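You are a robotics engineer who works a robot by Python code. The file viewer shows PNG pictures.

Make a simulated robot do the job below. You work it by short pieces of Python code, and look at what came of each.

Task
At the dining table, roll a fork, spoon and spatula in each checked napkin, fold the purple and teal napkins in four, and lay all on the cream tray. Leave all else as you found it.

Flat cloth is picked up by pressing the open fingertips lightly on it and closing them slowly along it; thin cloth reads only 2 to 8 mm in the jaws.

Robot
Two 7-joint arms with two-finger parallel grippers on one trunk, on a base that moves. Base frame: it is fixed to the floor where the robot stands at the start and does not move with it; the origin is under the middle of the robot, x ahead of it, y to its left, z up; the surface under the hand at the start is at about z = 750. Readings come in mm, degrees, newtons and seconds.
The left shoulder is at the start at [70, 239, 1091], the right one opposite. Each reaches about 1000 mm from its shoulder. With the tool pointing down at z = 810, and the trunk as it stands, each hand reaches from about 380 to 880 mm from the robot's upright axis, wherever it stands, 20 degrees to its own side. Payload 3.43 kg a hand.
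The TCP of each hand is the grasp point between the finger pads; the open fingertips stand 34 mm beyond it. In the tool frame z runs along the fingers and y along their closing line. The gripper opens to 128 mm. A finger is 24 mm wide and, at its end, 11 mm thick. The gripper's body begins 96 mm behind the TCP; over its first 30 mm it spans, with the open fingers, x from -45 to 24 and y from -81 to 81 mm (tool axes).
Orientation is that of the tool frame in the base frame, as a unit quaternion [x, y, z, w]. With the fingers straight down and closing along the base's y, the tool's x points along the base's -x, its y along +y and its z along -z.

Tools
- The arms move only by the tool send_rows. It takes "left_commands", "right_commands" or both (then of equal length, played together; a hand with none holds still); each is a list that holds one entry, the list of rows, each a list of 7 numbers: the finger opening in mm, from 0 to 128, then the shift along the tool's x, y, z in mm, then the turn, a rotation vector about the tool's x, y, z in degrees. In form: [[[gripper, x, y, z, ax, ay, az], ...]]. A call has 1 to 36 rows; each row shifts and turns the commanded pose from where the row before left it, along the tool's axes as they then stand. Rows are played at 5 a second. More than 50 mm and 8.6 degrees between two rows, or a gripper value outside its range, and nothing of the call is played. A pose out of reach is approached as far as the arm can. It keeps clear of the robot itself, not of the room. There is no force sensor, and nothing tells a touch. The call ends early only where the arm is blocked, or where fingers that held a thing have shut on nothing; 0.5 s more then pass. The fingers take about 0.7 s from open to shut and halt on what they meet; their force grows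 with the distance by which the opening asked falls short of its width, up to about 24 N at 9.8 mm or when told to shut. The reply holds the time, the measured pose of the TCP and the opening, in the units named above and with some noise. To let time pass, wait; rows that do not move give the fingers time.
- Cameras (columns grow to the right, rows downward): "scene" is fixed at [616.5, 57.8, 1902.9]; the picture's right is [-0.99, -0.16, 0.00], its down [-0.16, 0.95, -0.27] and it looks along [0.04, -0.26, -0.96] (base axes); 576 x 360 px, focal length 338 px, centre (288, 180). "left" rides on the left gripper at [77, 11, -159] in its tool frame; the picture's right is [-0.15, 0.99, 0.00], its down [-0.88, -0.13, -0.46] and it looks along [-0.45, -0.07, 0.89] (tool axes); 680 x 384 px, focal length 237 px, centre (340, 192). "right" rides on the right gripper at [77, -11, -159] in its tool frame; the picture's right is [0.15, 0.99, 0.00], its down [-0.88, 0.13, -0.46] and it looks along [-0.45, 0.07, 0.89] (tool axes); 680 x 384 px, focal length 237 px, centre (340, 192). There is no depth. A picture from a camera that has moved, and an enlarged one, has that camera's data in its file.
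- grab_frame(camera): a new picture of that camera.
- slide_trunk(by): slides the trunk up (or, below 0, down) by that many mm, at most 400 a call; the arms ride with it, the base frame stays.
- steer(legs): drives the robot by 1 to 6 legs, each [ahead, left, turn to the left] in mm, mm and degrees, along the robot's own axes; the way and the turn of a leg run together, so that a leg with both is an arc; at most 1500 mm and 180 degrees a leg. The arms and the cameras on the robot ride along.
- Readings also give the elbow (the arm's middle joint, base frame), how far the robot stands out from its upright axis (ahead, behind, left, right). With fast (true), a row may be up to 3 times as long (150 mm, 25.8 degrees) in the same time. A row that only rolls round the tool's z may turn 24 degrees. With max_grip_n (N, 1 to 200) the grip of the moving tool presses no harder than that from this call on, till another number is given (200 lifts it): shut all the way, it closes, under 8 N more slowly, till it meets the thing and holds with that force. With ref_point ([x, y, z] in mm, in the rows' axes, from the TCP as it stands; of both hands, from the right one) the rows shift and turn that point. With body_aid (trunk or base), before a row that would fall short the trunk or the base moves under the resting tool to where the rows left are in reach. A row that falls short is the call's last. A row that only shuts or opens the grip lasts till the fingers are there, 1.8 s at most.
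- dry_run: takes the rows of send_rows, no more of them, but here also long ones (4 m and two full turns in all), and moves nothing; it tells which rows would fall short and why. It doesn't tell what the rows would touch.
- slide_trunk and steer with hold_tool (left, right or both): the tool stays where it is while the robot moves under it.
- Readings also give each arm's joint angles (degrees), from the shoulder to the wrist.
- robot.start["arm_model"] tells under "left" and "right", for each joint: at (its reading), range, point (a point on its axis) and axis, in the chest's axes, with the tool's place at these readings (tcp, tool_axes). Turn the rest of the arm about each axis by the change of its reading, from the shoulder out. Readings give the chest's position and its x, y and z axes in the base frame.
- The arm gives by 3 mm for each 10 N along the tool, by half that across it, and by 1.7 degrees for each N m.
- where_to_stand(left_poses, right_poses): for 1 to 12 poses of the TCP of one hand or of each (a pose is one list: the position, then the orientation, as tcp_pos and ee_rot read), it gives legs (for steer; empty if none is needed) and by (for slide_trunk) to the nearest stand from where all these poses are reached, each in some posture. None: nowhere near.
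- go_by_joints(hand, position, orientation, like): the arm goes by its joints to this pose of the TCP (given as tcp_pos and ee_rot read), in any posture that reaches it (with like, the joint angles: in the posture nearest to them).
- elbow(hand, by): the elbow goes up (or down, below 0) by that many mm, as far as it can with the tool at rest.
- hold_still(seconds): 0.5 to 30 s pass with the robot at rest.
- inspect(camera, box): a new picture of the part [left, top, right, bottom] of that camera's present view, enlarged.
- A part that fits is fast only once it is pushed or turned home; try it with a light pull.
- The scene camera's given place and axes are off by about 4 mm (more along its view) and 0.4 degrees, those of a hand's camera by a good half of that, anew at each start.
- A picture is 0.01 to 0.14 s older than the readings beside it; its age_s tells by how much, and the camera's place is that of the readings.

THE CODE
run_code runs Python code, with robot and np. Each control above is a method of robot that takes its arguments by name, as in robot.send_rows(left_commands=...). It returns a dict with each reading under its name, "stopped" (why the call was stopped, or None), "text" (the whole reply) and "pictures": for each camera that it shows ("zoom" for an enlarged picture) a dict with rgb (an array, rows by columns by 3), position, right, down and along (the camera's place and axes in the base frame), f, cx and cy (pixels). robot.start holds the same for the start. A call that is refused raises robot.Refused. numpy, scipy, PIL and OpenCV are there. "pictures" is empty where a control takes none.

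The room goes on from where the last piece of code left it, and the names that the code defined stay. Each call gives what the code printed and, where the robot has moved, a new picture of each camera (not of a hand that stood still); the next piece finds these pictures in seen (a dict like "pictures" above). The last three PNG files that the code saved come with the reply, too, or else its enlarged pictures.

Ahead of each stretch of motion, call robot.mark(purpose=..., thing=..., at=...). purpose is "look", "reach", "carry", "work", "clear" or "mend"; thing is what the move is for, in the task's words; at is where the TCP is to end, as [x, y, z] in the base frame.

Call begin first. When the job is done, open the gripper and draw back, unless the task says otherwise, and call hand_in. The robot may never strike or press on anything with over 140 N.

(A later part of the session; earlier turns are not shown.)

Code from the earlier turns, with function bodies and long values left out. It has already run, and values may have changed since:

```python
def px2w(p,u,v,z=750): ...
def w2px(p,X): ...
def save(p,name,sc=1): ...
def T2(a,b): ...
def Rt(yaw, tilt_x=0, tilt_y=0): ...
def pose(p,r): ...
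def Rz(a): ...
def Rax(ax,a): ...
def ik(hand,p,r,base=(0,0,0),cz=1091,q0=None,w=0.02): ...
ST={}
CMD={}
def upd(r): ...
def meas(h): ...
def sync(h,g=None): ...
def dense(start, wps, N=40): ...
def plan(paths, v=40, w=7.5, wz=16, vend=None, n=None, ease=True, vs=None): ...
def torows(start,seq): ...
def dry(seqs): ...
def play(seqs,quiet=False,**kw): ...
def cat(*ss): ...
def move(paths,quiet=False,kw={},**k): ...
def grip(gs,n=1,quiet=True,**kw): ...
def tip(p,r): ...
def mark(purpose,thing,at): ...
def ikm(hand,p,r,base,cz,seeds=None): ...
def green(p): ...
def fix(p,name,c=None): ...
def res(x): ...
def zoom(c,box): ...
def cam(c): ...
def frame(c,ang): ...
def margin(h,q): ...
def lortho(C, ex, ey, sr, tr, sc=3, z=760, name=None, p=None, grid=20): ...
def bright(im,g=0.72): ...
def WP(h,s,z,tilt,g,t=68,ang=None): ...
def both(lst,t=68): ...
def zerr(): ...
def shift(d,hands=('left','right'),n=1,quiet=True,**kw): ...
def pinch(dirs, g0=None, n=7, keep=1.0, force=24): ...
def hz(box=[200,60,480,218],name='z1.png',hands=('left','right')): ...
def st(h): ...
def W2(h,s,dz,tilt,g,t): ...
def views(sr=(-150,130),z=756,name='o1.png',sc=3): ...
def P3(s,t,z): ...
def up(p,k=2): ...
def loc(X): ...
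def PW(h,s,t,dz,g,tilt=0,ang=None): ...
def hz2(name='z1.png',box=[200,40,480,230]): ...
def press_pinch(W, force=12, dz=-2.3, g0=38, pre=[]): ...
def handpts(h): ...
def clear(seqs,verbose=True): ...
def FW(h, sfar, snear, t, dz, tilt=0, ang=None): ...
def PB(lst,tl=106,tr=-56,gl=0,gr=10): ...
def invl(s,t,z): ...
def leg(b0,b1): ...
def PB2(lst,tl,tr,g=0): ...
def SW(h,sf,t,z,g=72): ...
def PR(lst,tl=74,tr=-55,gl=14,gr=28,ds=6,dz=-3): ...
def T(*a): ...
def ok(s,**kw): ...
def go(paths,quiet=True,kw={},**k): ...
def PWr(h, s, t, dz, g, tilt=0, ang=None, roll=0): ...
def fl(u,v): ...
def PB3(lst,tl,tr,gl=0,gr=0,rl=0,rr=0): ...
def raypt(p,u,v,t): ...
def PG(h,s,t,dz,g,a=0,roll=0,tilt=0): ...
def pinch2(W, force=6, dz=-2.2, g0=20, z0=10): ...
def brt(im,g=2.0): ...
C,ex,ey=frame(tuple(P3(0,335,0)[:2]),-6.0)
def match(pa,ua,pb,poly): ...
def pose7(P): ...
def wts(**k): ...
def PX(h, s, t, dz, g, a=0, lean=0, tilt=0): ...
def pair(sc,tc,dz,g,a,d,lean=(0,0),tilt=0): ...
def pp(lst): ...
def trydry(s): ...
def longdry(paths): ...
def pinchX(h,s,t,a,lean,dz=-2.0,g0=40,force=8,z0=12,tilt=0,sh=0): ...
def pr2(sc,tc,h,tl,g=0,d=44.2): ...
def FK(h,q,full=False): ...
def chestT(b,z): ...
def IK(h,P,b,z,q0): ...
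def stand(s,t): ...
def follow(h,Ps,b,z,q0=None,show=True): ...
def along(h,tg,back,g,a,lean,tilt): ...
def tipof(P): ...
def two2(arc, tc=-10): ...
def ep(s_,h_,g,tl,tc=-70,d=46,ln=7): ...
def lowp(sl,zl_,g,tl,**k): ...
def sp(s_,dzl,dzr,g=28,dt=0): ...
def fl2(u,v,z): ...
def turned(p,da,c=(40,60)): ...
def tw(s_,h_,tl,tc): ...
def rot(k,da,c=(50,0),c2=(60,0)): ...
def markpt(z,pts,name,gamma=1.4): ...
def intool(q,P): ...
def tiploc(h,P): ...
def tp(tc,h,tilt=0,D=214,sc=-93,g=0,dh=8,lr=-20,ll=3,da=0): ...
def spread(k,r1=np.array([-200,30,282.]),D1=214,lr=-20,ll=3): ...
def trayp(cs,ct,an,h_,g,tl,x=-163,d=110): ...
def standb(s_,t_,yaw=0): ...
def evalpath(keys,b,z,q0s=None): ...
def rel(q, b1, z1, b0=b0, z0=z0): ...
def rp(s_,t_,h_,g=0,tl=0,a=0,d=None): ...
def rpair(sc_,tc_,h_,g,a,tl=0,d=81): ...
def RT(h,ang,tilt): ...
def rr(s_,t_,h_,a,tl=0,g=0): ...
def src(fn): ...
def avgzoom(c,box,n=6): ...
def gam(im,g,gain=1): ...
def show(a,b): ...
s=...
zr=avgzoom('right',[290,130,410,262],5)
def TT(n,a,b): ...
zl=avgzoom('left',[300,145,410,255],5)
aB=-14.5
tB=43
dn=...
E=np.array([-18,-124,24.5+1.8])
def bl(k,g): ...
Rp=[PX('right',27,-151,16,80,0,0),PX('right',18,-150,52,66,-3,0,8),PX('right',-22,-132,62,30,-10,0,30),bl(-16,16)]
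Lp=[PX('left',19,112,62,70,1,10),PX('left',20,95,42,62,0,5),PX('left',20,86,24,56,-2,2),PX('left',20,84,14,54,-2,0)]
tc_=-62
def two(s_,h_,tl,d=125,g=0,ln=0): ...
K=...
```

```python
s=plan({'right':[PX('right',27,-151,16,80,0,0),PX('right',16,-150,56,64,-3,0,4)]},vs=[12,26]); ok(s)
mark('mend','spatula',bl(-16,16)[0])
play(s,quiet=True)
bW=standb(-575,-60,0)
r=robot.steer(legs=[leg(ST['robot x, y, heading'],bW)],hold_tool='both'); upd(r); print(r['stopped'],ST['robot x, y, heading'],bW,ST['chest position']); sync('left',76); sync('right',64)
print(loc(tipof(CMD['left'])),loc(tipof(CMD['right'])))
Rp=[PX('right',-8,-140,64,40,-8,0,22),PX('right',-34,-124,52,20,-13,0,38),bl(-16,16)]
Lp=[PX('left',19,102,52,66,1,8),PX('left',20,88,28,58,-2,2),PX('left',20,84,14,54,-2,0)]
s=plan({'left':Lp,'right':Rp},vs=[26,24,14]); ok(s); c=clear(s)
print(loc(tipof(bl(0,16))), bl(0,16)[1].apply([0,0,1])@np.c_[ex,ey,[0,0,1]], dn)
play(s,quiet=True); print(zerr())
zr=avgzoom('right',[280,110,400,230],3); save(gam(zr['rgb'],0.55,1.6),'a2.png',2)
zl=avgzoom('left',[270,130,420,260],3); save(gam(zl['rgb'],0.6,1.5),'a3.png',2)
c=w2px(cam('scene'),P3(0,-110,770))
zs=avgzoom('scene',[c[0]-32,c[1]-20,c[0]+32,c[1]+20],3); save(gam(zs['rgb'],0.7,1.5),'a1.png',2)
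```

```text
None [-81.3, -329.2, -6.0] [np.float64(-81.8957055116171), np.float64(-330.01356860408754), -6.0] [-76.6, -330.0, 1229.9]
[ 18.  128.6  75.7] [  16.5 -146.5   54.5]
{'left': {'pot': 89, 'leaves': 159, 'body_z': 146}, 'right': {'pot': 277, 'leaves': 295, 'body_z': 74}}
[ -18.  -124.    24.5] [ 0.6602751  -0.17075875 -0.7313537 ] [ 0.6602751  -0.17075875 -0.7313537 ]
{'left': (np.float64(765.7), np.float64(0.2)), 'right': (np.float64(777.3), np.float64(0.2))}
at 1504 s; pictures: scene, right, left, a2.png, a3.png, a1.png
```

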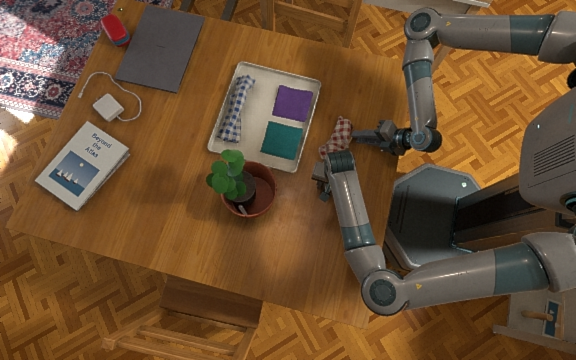

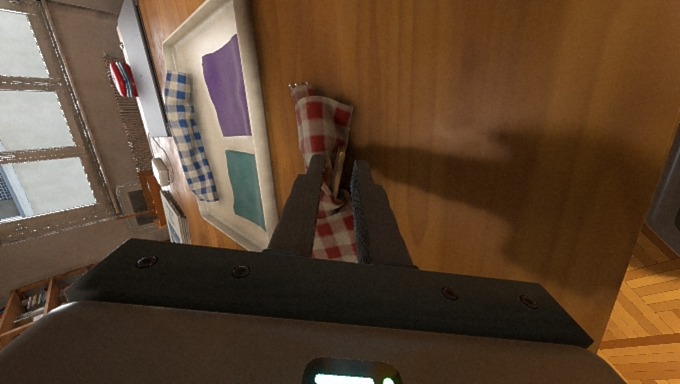

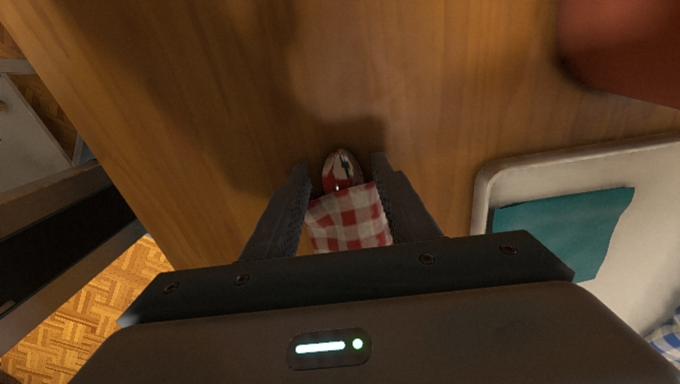

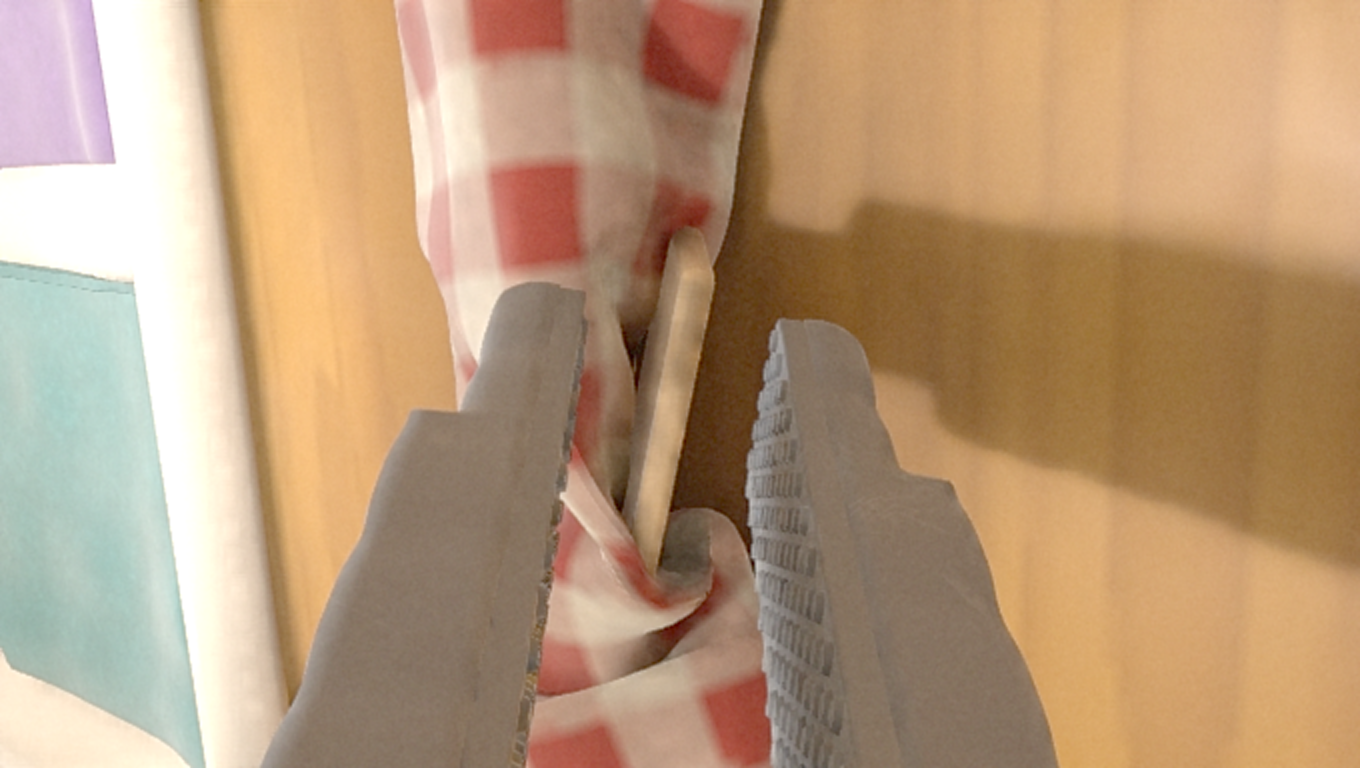

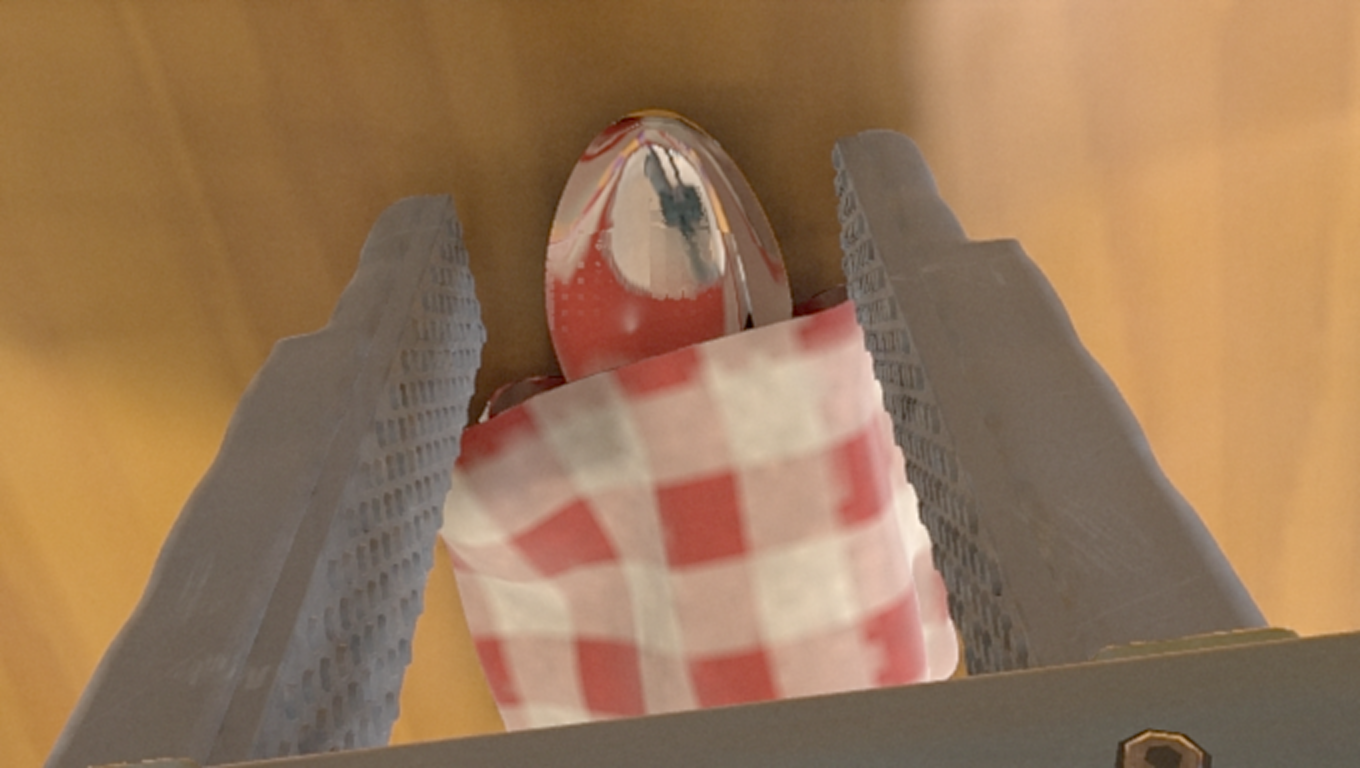

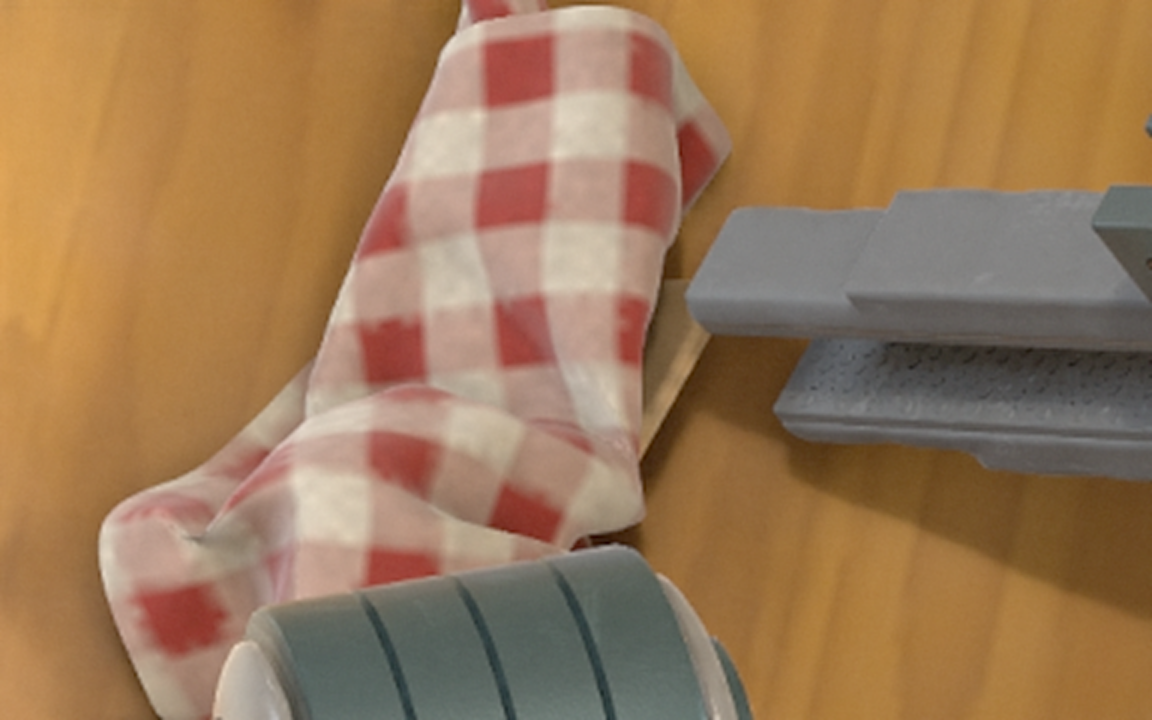

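```python
s=plan({'left':[PX('left',20,84,6,52,-2,0),PX('left',20,84,1,48,-2,0)],'right':[bl(0,15),bl(11,14)]},vs=[10,6]); ok(s)
mark('mend','spatula and spoon',s['right'][-1][0])
play(s,quiet=True); print(zerr())
s2={h:[(s[h][-1][0],s[h][-1][1],0.0)] for h in s}
play(s2,quiet=True,max_grip_n=10); print(zerr(),ST['left_opening'],ST['right_opening'])
zr=avgzoom('right',[280,110,400,230],3); save(gam(zr['rgb'],0.55,1.6),'a2.png',2)
zl=avgzoom('left',[270,130,420,260],3); save(gam(zl['rgb'],0.6,1.5),'a3.png',2)
```

```text
{'left': (np.float64(753.3), np.float64(0.8)), 'right': (np.float64(757.5), np.float64(0.2))}
{'left': (np.float64(753.2), np.float64(0.7)), 'right': (np.float64(757.5), np.float64(0.2))} 37.3 5.0
at 1508 s; pictures: scene, right, left, a2.png, a3.png
```

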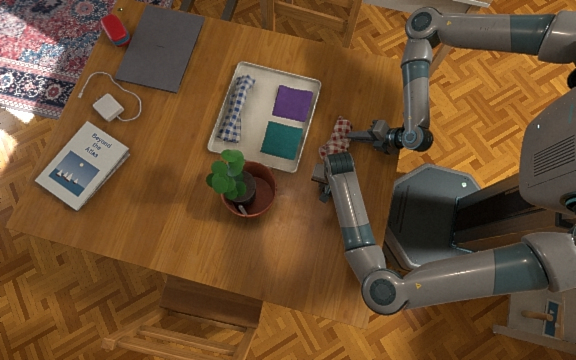

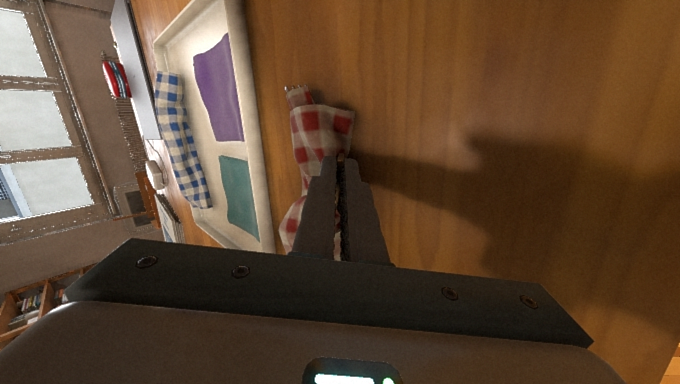

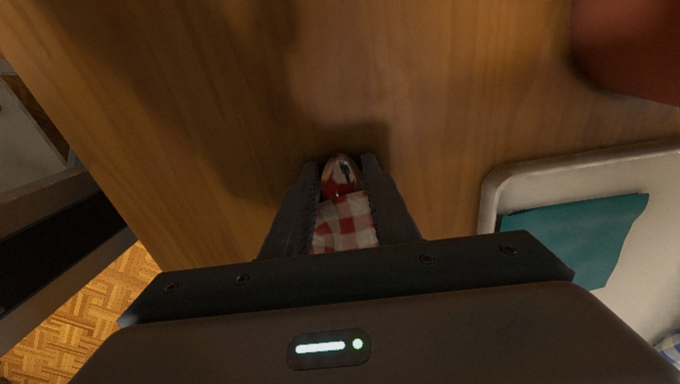

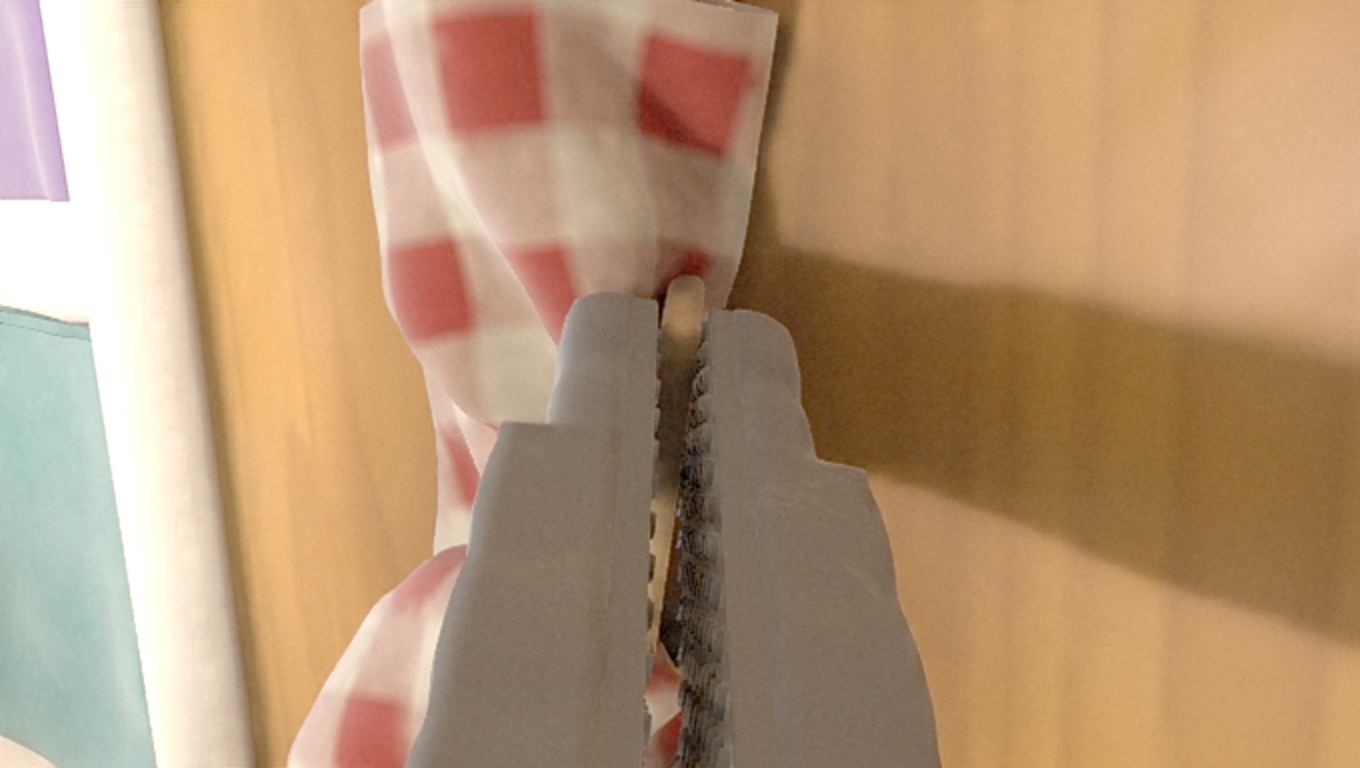

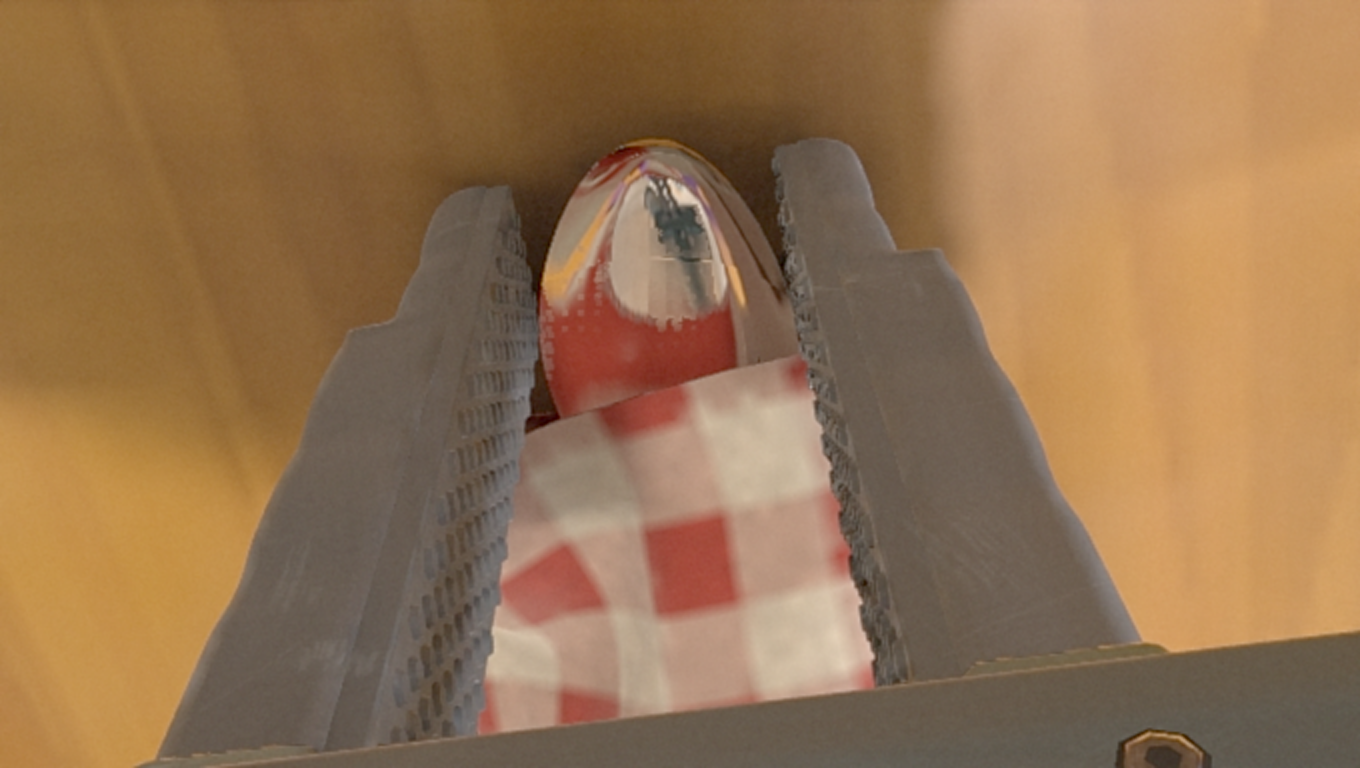

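```python
uB=np.array([-np.sin(np.radians(aB)),np.cos(np.radians(aB)),0])
def blo(m,up=0,k=11,g=0,ds=0): q=E+dn*k-uB*m+np.array([ds,0,up]); return PX('right',q[0],q[1],q[2],g,aB,0,tB)
s=plan({'left':[PX('left',20,89,5,0,-2,0),PX('left',22,145,6,0,-2,0)],'right':[blo(5,2,ds=-2),blo(55,3,ds=-5)]},vs=[5,9]); ok(s)
mark('mend','spatula and spoon',s['right'][-1][0])
play(s,quiet=True); print(zerr(),ST['left_opening'],ST['right_opening'])
lortho(C,ex,ey,(-80,110),(-260,180),sc=3,z=765,name='a1.png')
zr=avgzoom('right',[240,110,420,262],3); save(gam(zr['rgb'],0.55,1.6),'a2.png',2)
zl=avgzoom('left',[270,130,420,260],3); save(gam(zl['rgb'],0.6,1.5),'a3.png',2)
```

```text
{'left': (np.float64(758.3), np.float64(0.8)), 'right': (np.float64(760.6), np.float64(0.3))} 37.3 5.0
at 1511 s; pictures: scene, right, left, a1.png, a2.png, a3.png
```

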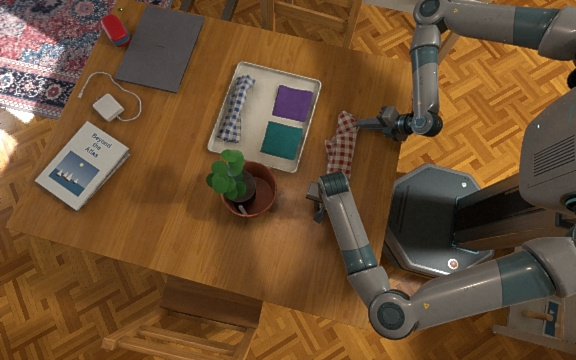

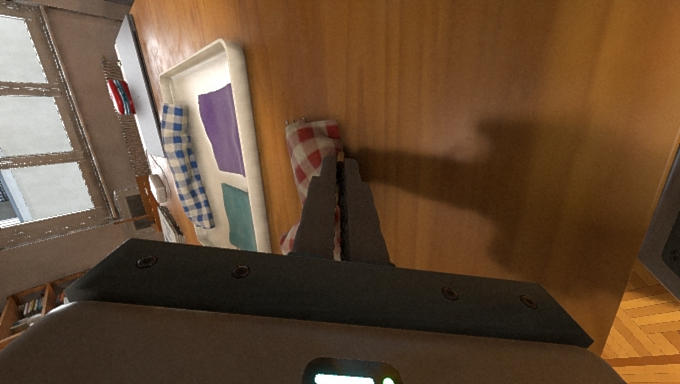

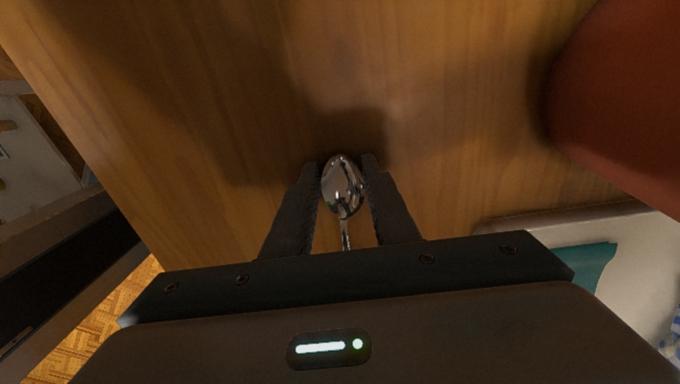

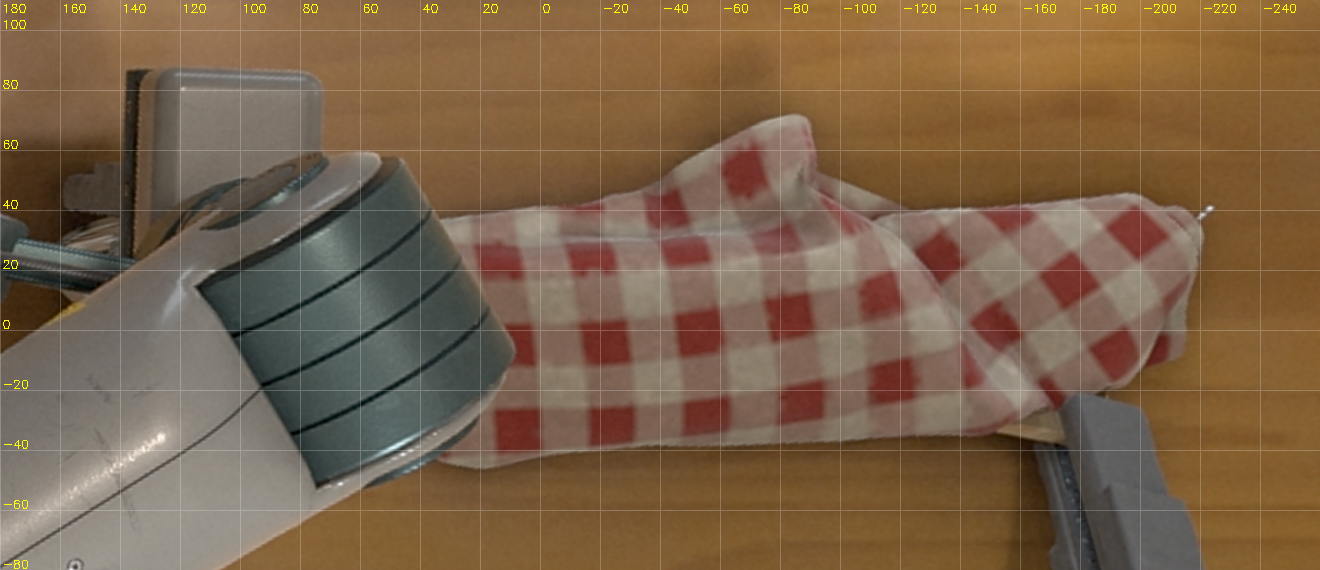

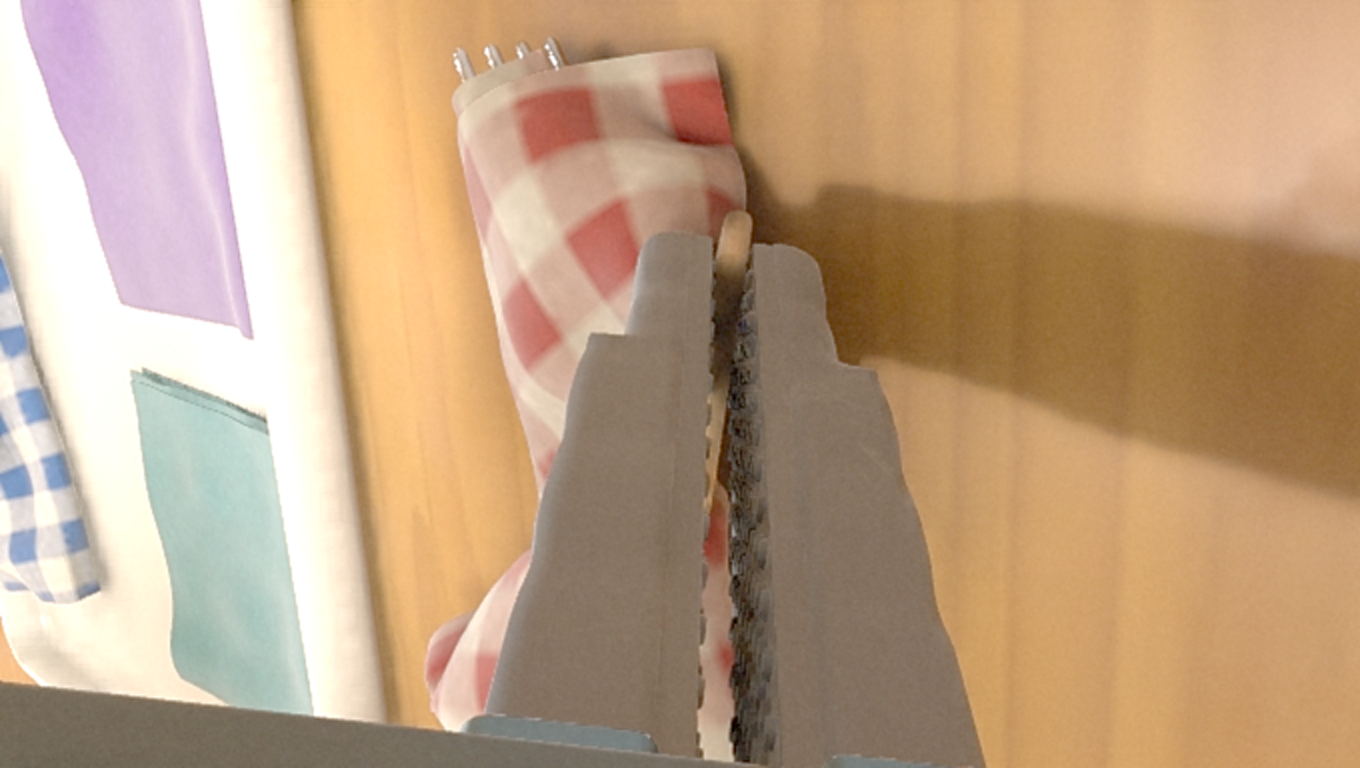

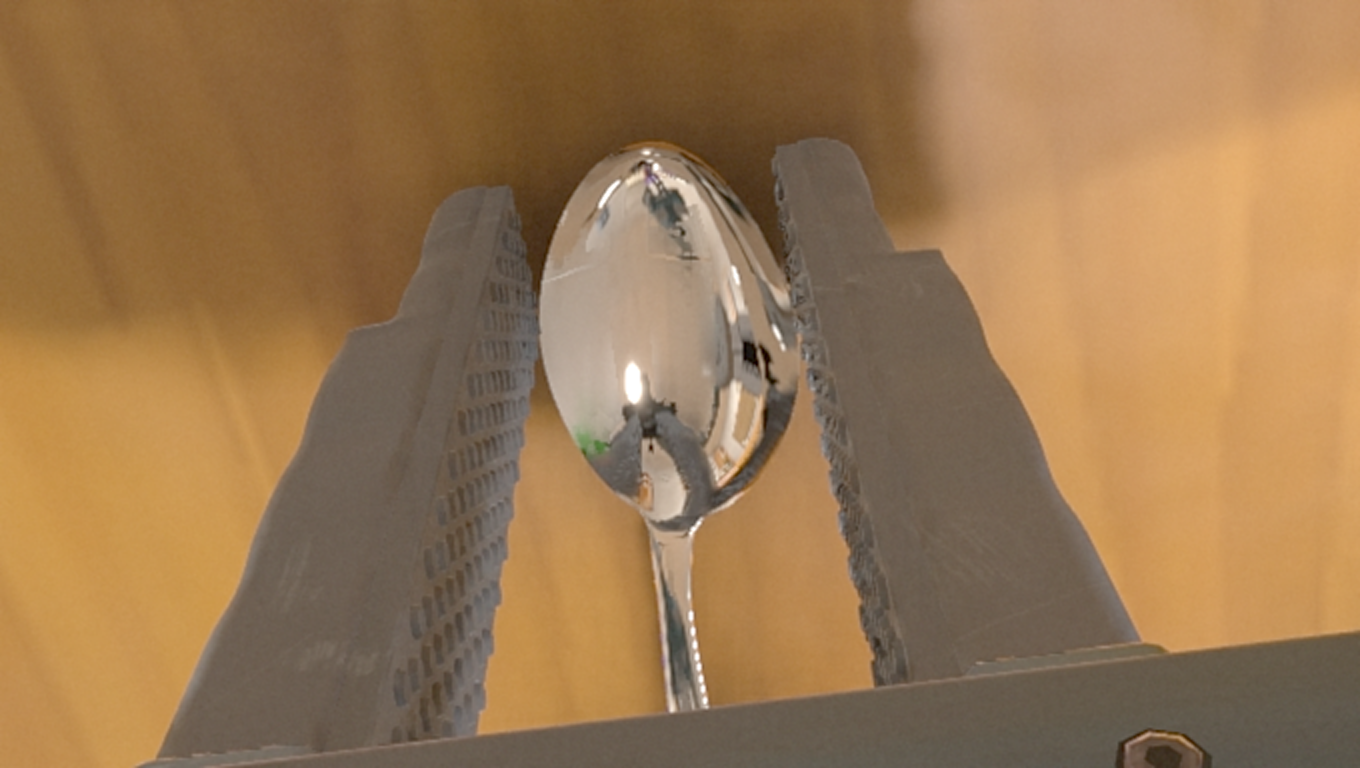

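```python
s=plan({'left':[PX('left',26,215,8,0,-2,0),PX('left',56,266,8,0,-2,0),PX('left',62,274,1.2,0,-2,0)]},vs=[16,22,8]); ok(s); c=clear(s); assert c['left']['pot']>20
mark('mend','spoon',s['left'][-1][0])
play(s,quiet=True); print(zerr(),ST['left_opening'],ST['right_opening'])
s={'left':[PX('left',62,274,1.2,g,-2,0) for g in (46,52)]}
s2=None
play(s,quiet=True,max_grip_n=200)
s=plan({'left':[PX('left',62,272,35,52,-2,0),PX('left',30,160,70,56,0,8),PX('left',2,62,52,60,0,16)]},vs=[20,40,30]); ok(s); c=clear(s); assert c['left']['pot']>20
mark('mend','red checked napkin',s['left'][-1][0])
play(s,quiet=True); print(zerr(),ST['left_opening'],ST['right_opening'])
lortho(C,ex,ey,(-80,130),(-260,320),sc=2.3,z=760,name='a1.png')
zl=avgzoom('left',[270,130,420,260],3); save(gam(zl['rgb'],0.6,1.5),'a3.png',2)
```

```text
{'left': {'pot': 49, 'leaves': 107, 'body_z': 133}}
{'left': (np.float64(753.7), np.float64(1.0)), 'right': (np.float64(760.7), np.float64(0.4))} 37.3 5.0
{'left': {'pot': 53, 'leaves': 107, 'body_z': 143}}
{'left': (np.float64(802.9), np.float64(0.7)), 'right': (np.float64(760.6), np.float64(0.3))} 58.4 5.0
at 1517 s; pictures: scene, left, a1.png, a3.png
```

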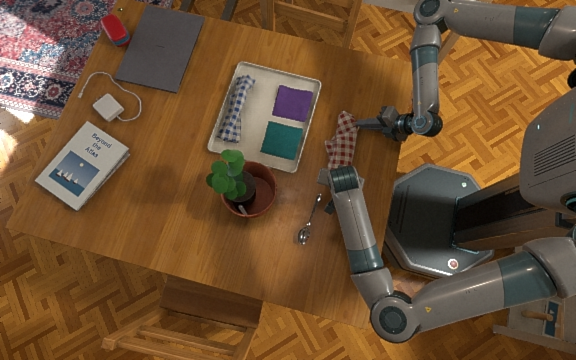

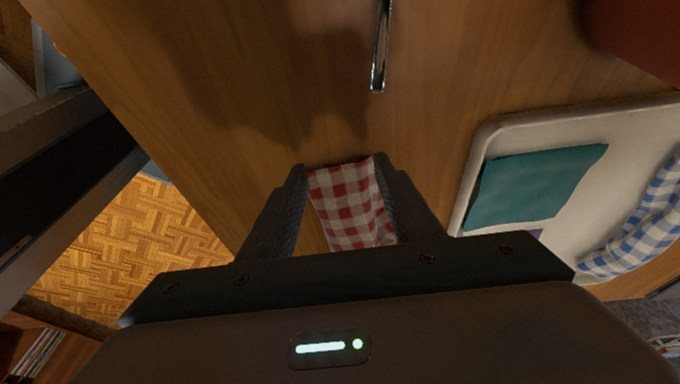

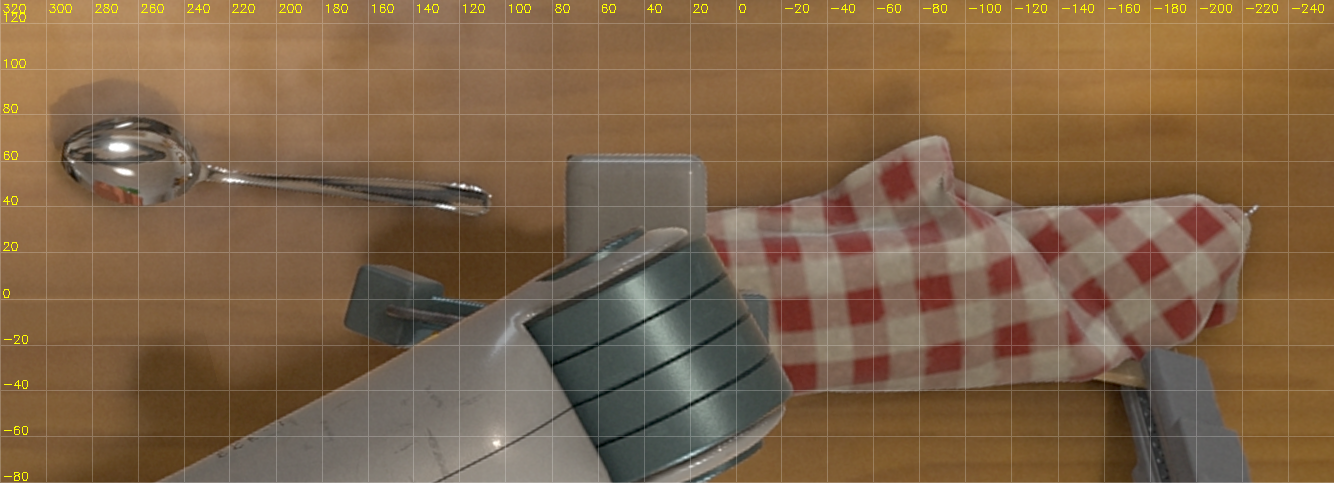

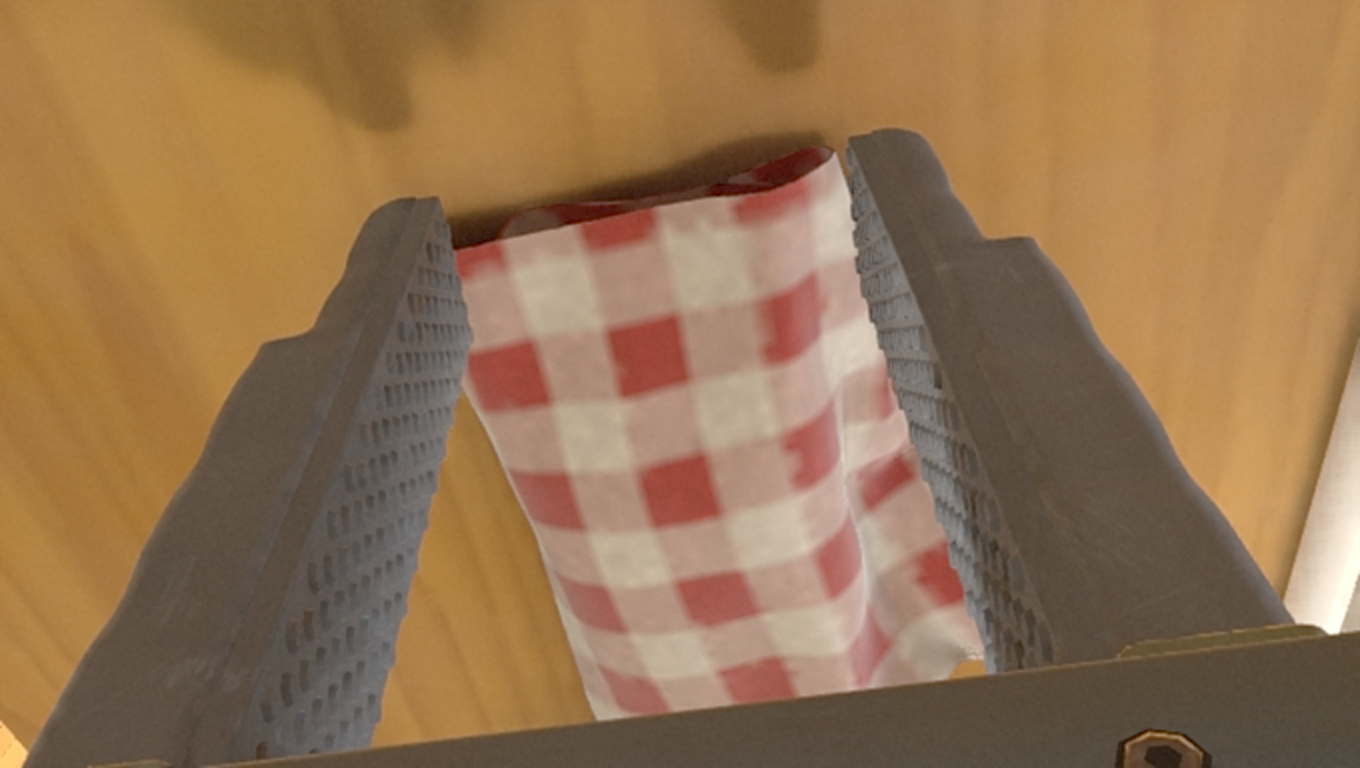

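```python
zl0=zl
s=plan({'left':[PX('left',-2,52,44,84,0,48)]},v=30); ok(s); c=clear(s); assert c['left']['pot']>20
mark('mend','red checked napkin',s['left'][-1][0])
play(s,quiet=True); print(zerr())
zl=avgzoom('left',[280,100,400,200],6); im=gam(zl['rgb'],0.5,1.8)[::-1,::-1].copy(); save(im,'a3.png',2)
```

```text
{'left': {'pot': 93, 'leaves': 175, 'body_z': 86}}
{'left': (np.float64(784.6), np.float64(0.3)), 'right': (np.float64(760.7), np.float64(0.4))}
at 1520 s; pictures: scene, left, a3.png
```

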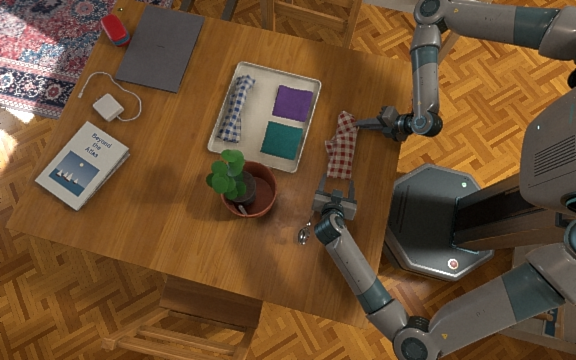

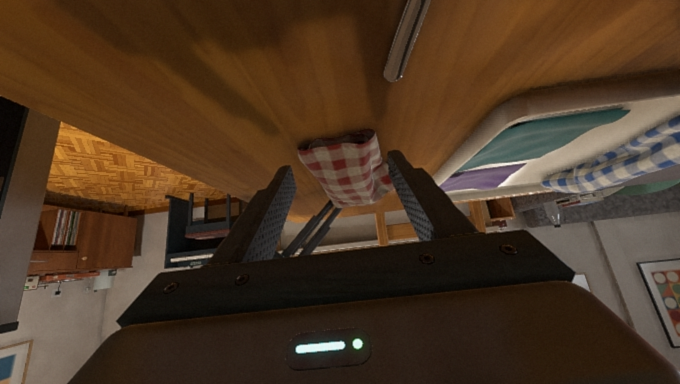

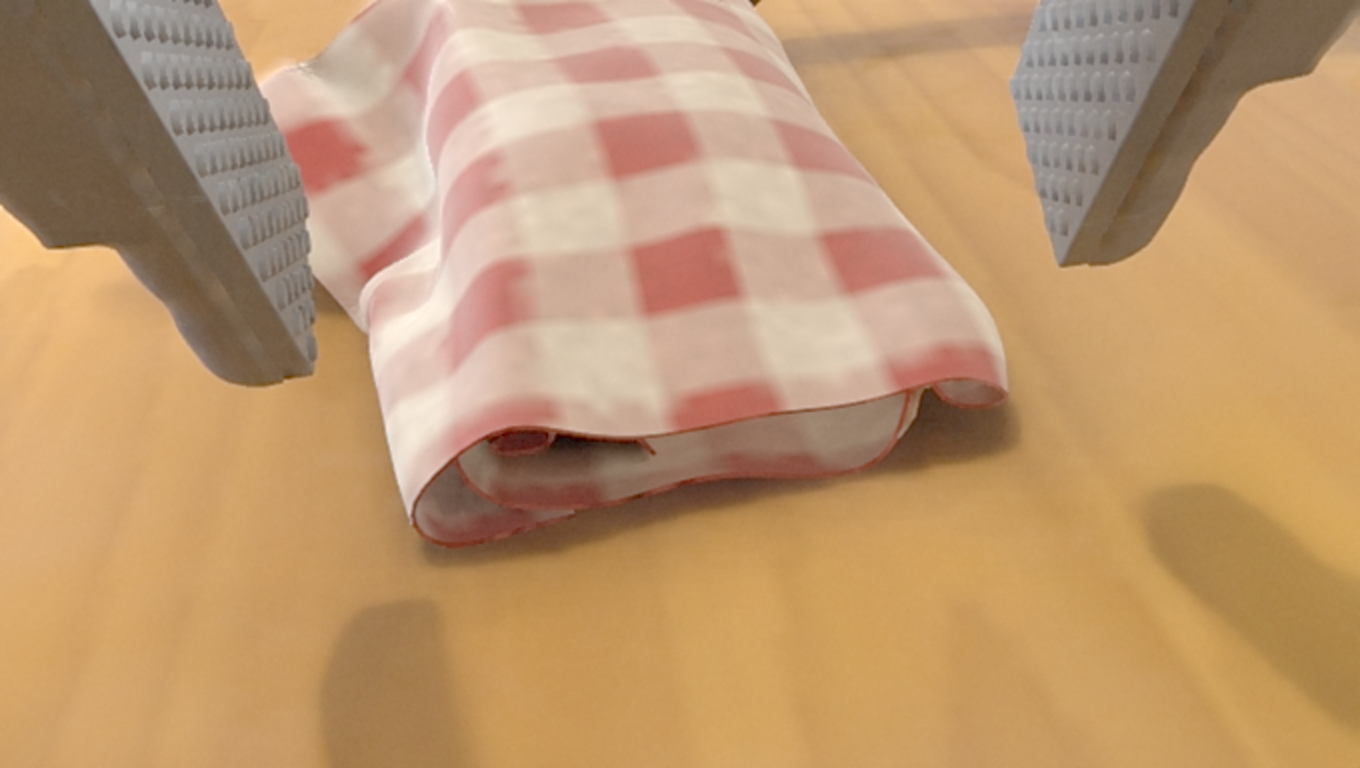

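```python
def F(u,v): return (680-u/2,384-v/2)
print('outer wall',end=' '); T((zl,*F(412,522)),(zl0,835/2,152/2))
print('red sq far rim a',end=' '); T((zl,*F(556,428)),(zl0,742/2,195/2))
print('red sq mid rim a',end=' '); T((zl,*F(672,432)),(zl0,657/2,210/2))
print('red sq mid rim b',end=' '); T((zl,*F(778,412)),(zl0,580/2,222/2))
print('bottom near',end=' '); T((zl,*F(895,440)),(zl0,510/2,218/2))
print('tail corner',end=' '); T((zl,*F(575,515)),(zl0,707/2,185/2))
for n,(u,v) in dict(inner=(458,462),innerlow=(490,500),tail=(575,515),lowest=(450,546),nearloop=(1005,392)).items():
    print(n,[loc(px2w(zl,*F(u,v),z_)) for z_ in (752,758,765)])
zl2=avgzoom('left',[335,115,395,160],8); im=gam(zl2['rgb'],0.45,2.0)[::-1,::-1].copy(); save(im,'a3.png',2)
```

```text
outer wall [34.8 38.8  7.6] [0.1 0.1]
red sq far rim a [16.2 39.6 17.8] [0.6 0.6]
red sq mid rim a [ 1.3 35.4 12.9] [0. 0.]
red sq mid rim b [-12.6  35.6  13.8] [0.3 0.3]
bottom near [-27.1  33.3   6.3] [0.4 0.4]
tail corner [12.8 31.2  1.2] [2.1 2.1]
inner [array([30.4, 13.3,  2. ]), array([29.3, 25.3,  8. ]), array([28.1, 39.3, 15. ])]
innerlow [array([25.9, 25.5,  2. ]), array([25.1, 36.9,  8. ]), array([24.2, 50.2, 15. ])]
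tail [array([14.9, 32.8,  2. ]), array([14.7, 43.8,  8. ]), array([14.4, 56.6, 15. ])]
lowest [array([31. , 36.1,  2. ]), array([29.9, 46.9,  8. ]), array([28.7, 59.5, 15. ])]
nearloop [array([-46.6,  15.8,   2. ]), array([-43.7,  27.7,   8. ]), array([-40.3,  41.5,  15. ])]
at 1520 s; pictures: a3.png
```

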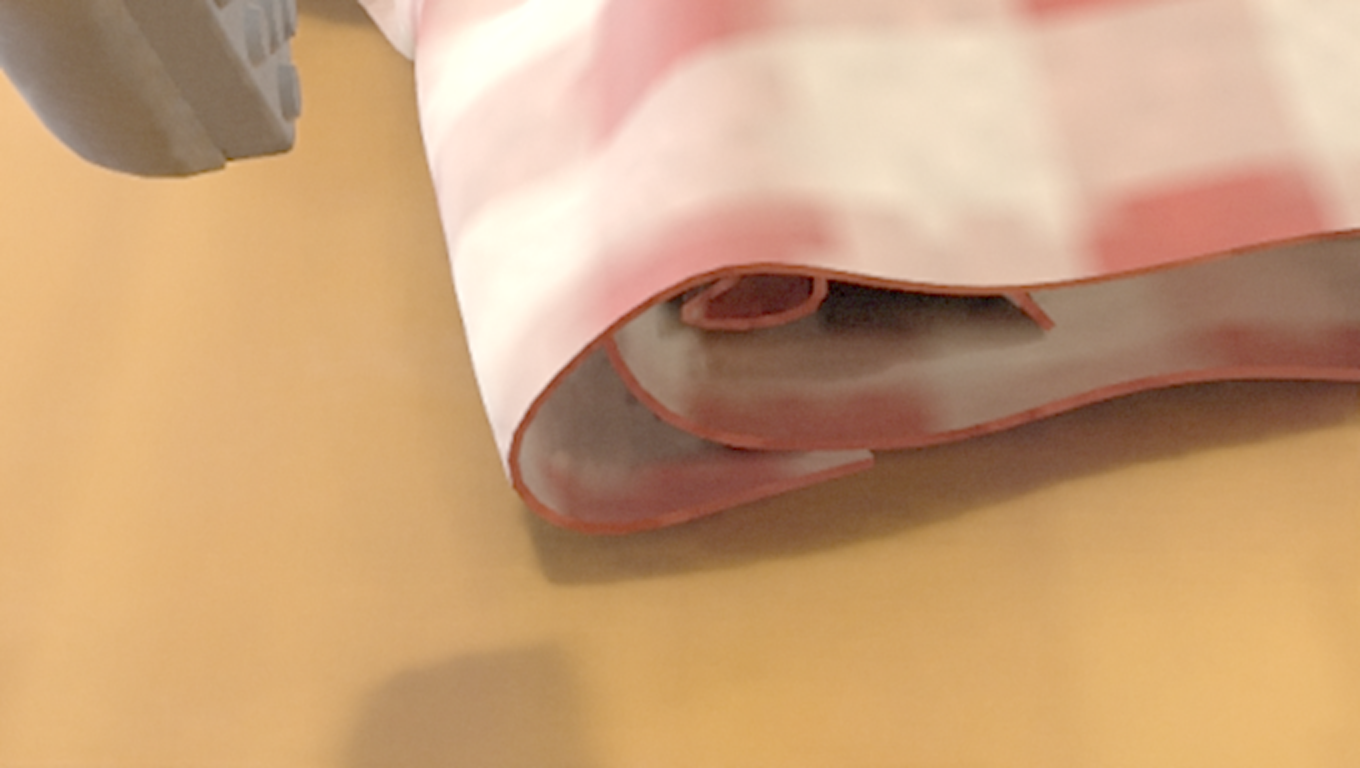

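```python
c=w2px(cam('scene'),P3(50,-75,770))
zs=avgzoom('scene',[c[0]-32,c[1]-20,c[0]+32,c[1]+20],4); save(gam(zs['rgb'],0.7,1.5),'a1.png',2)
s=plan({'left':[PX('left',25,20,66,60,8,26),PX('left',58,-50,62,44,20,6),PX('left',62,-66,52,40,24,2)]},vs=[40,36,18],w=8); ok(s); c=clear(s); assert c['left']['pot']>20
mark('mend','red checked napkin',s['left'][-1][0])
play(s,quiet=True); print(zerr())
zl=avgzoom('left',[270,90,420,220],4); save(gam(zl['rgb'],0.6,1.5),'a3.png',2)
```

```text
{'left': {'pot': 92, 'leaves': 161, 'body_z': 105}}
{'left': (np.float64(803.7), np.float64(0.2)), 'right': (np.float64(760.6), np.float64(0.3))}
at 1523 s; pictures: scene, left, a1.png, a3.png
```

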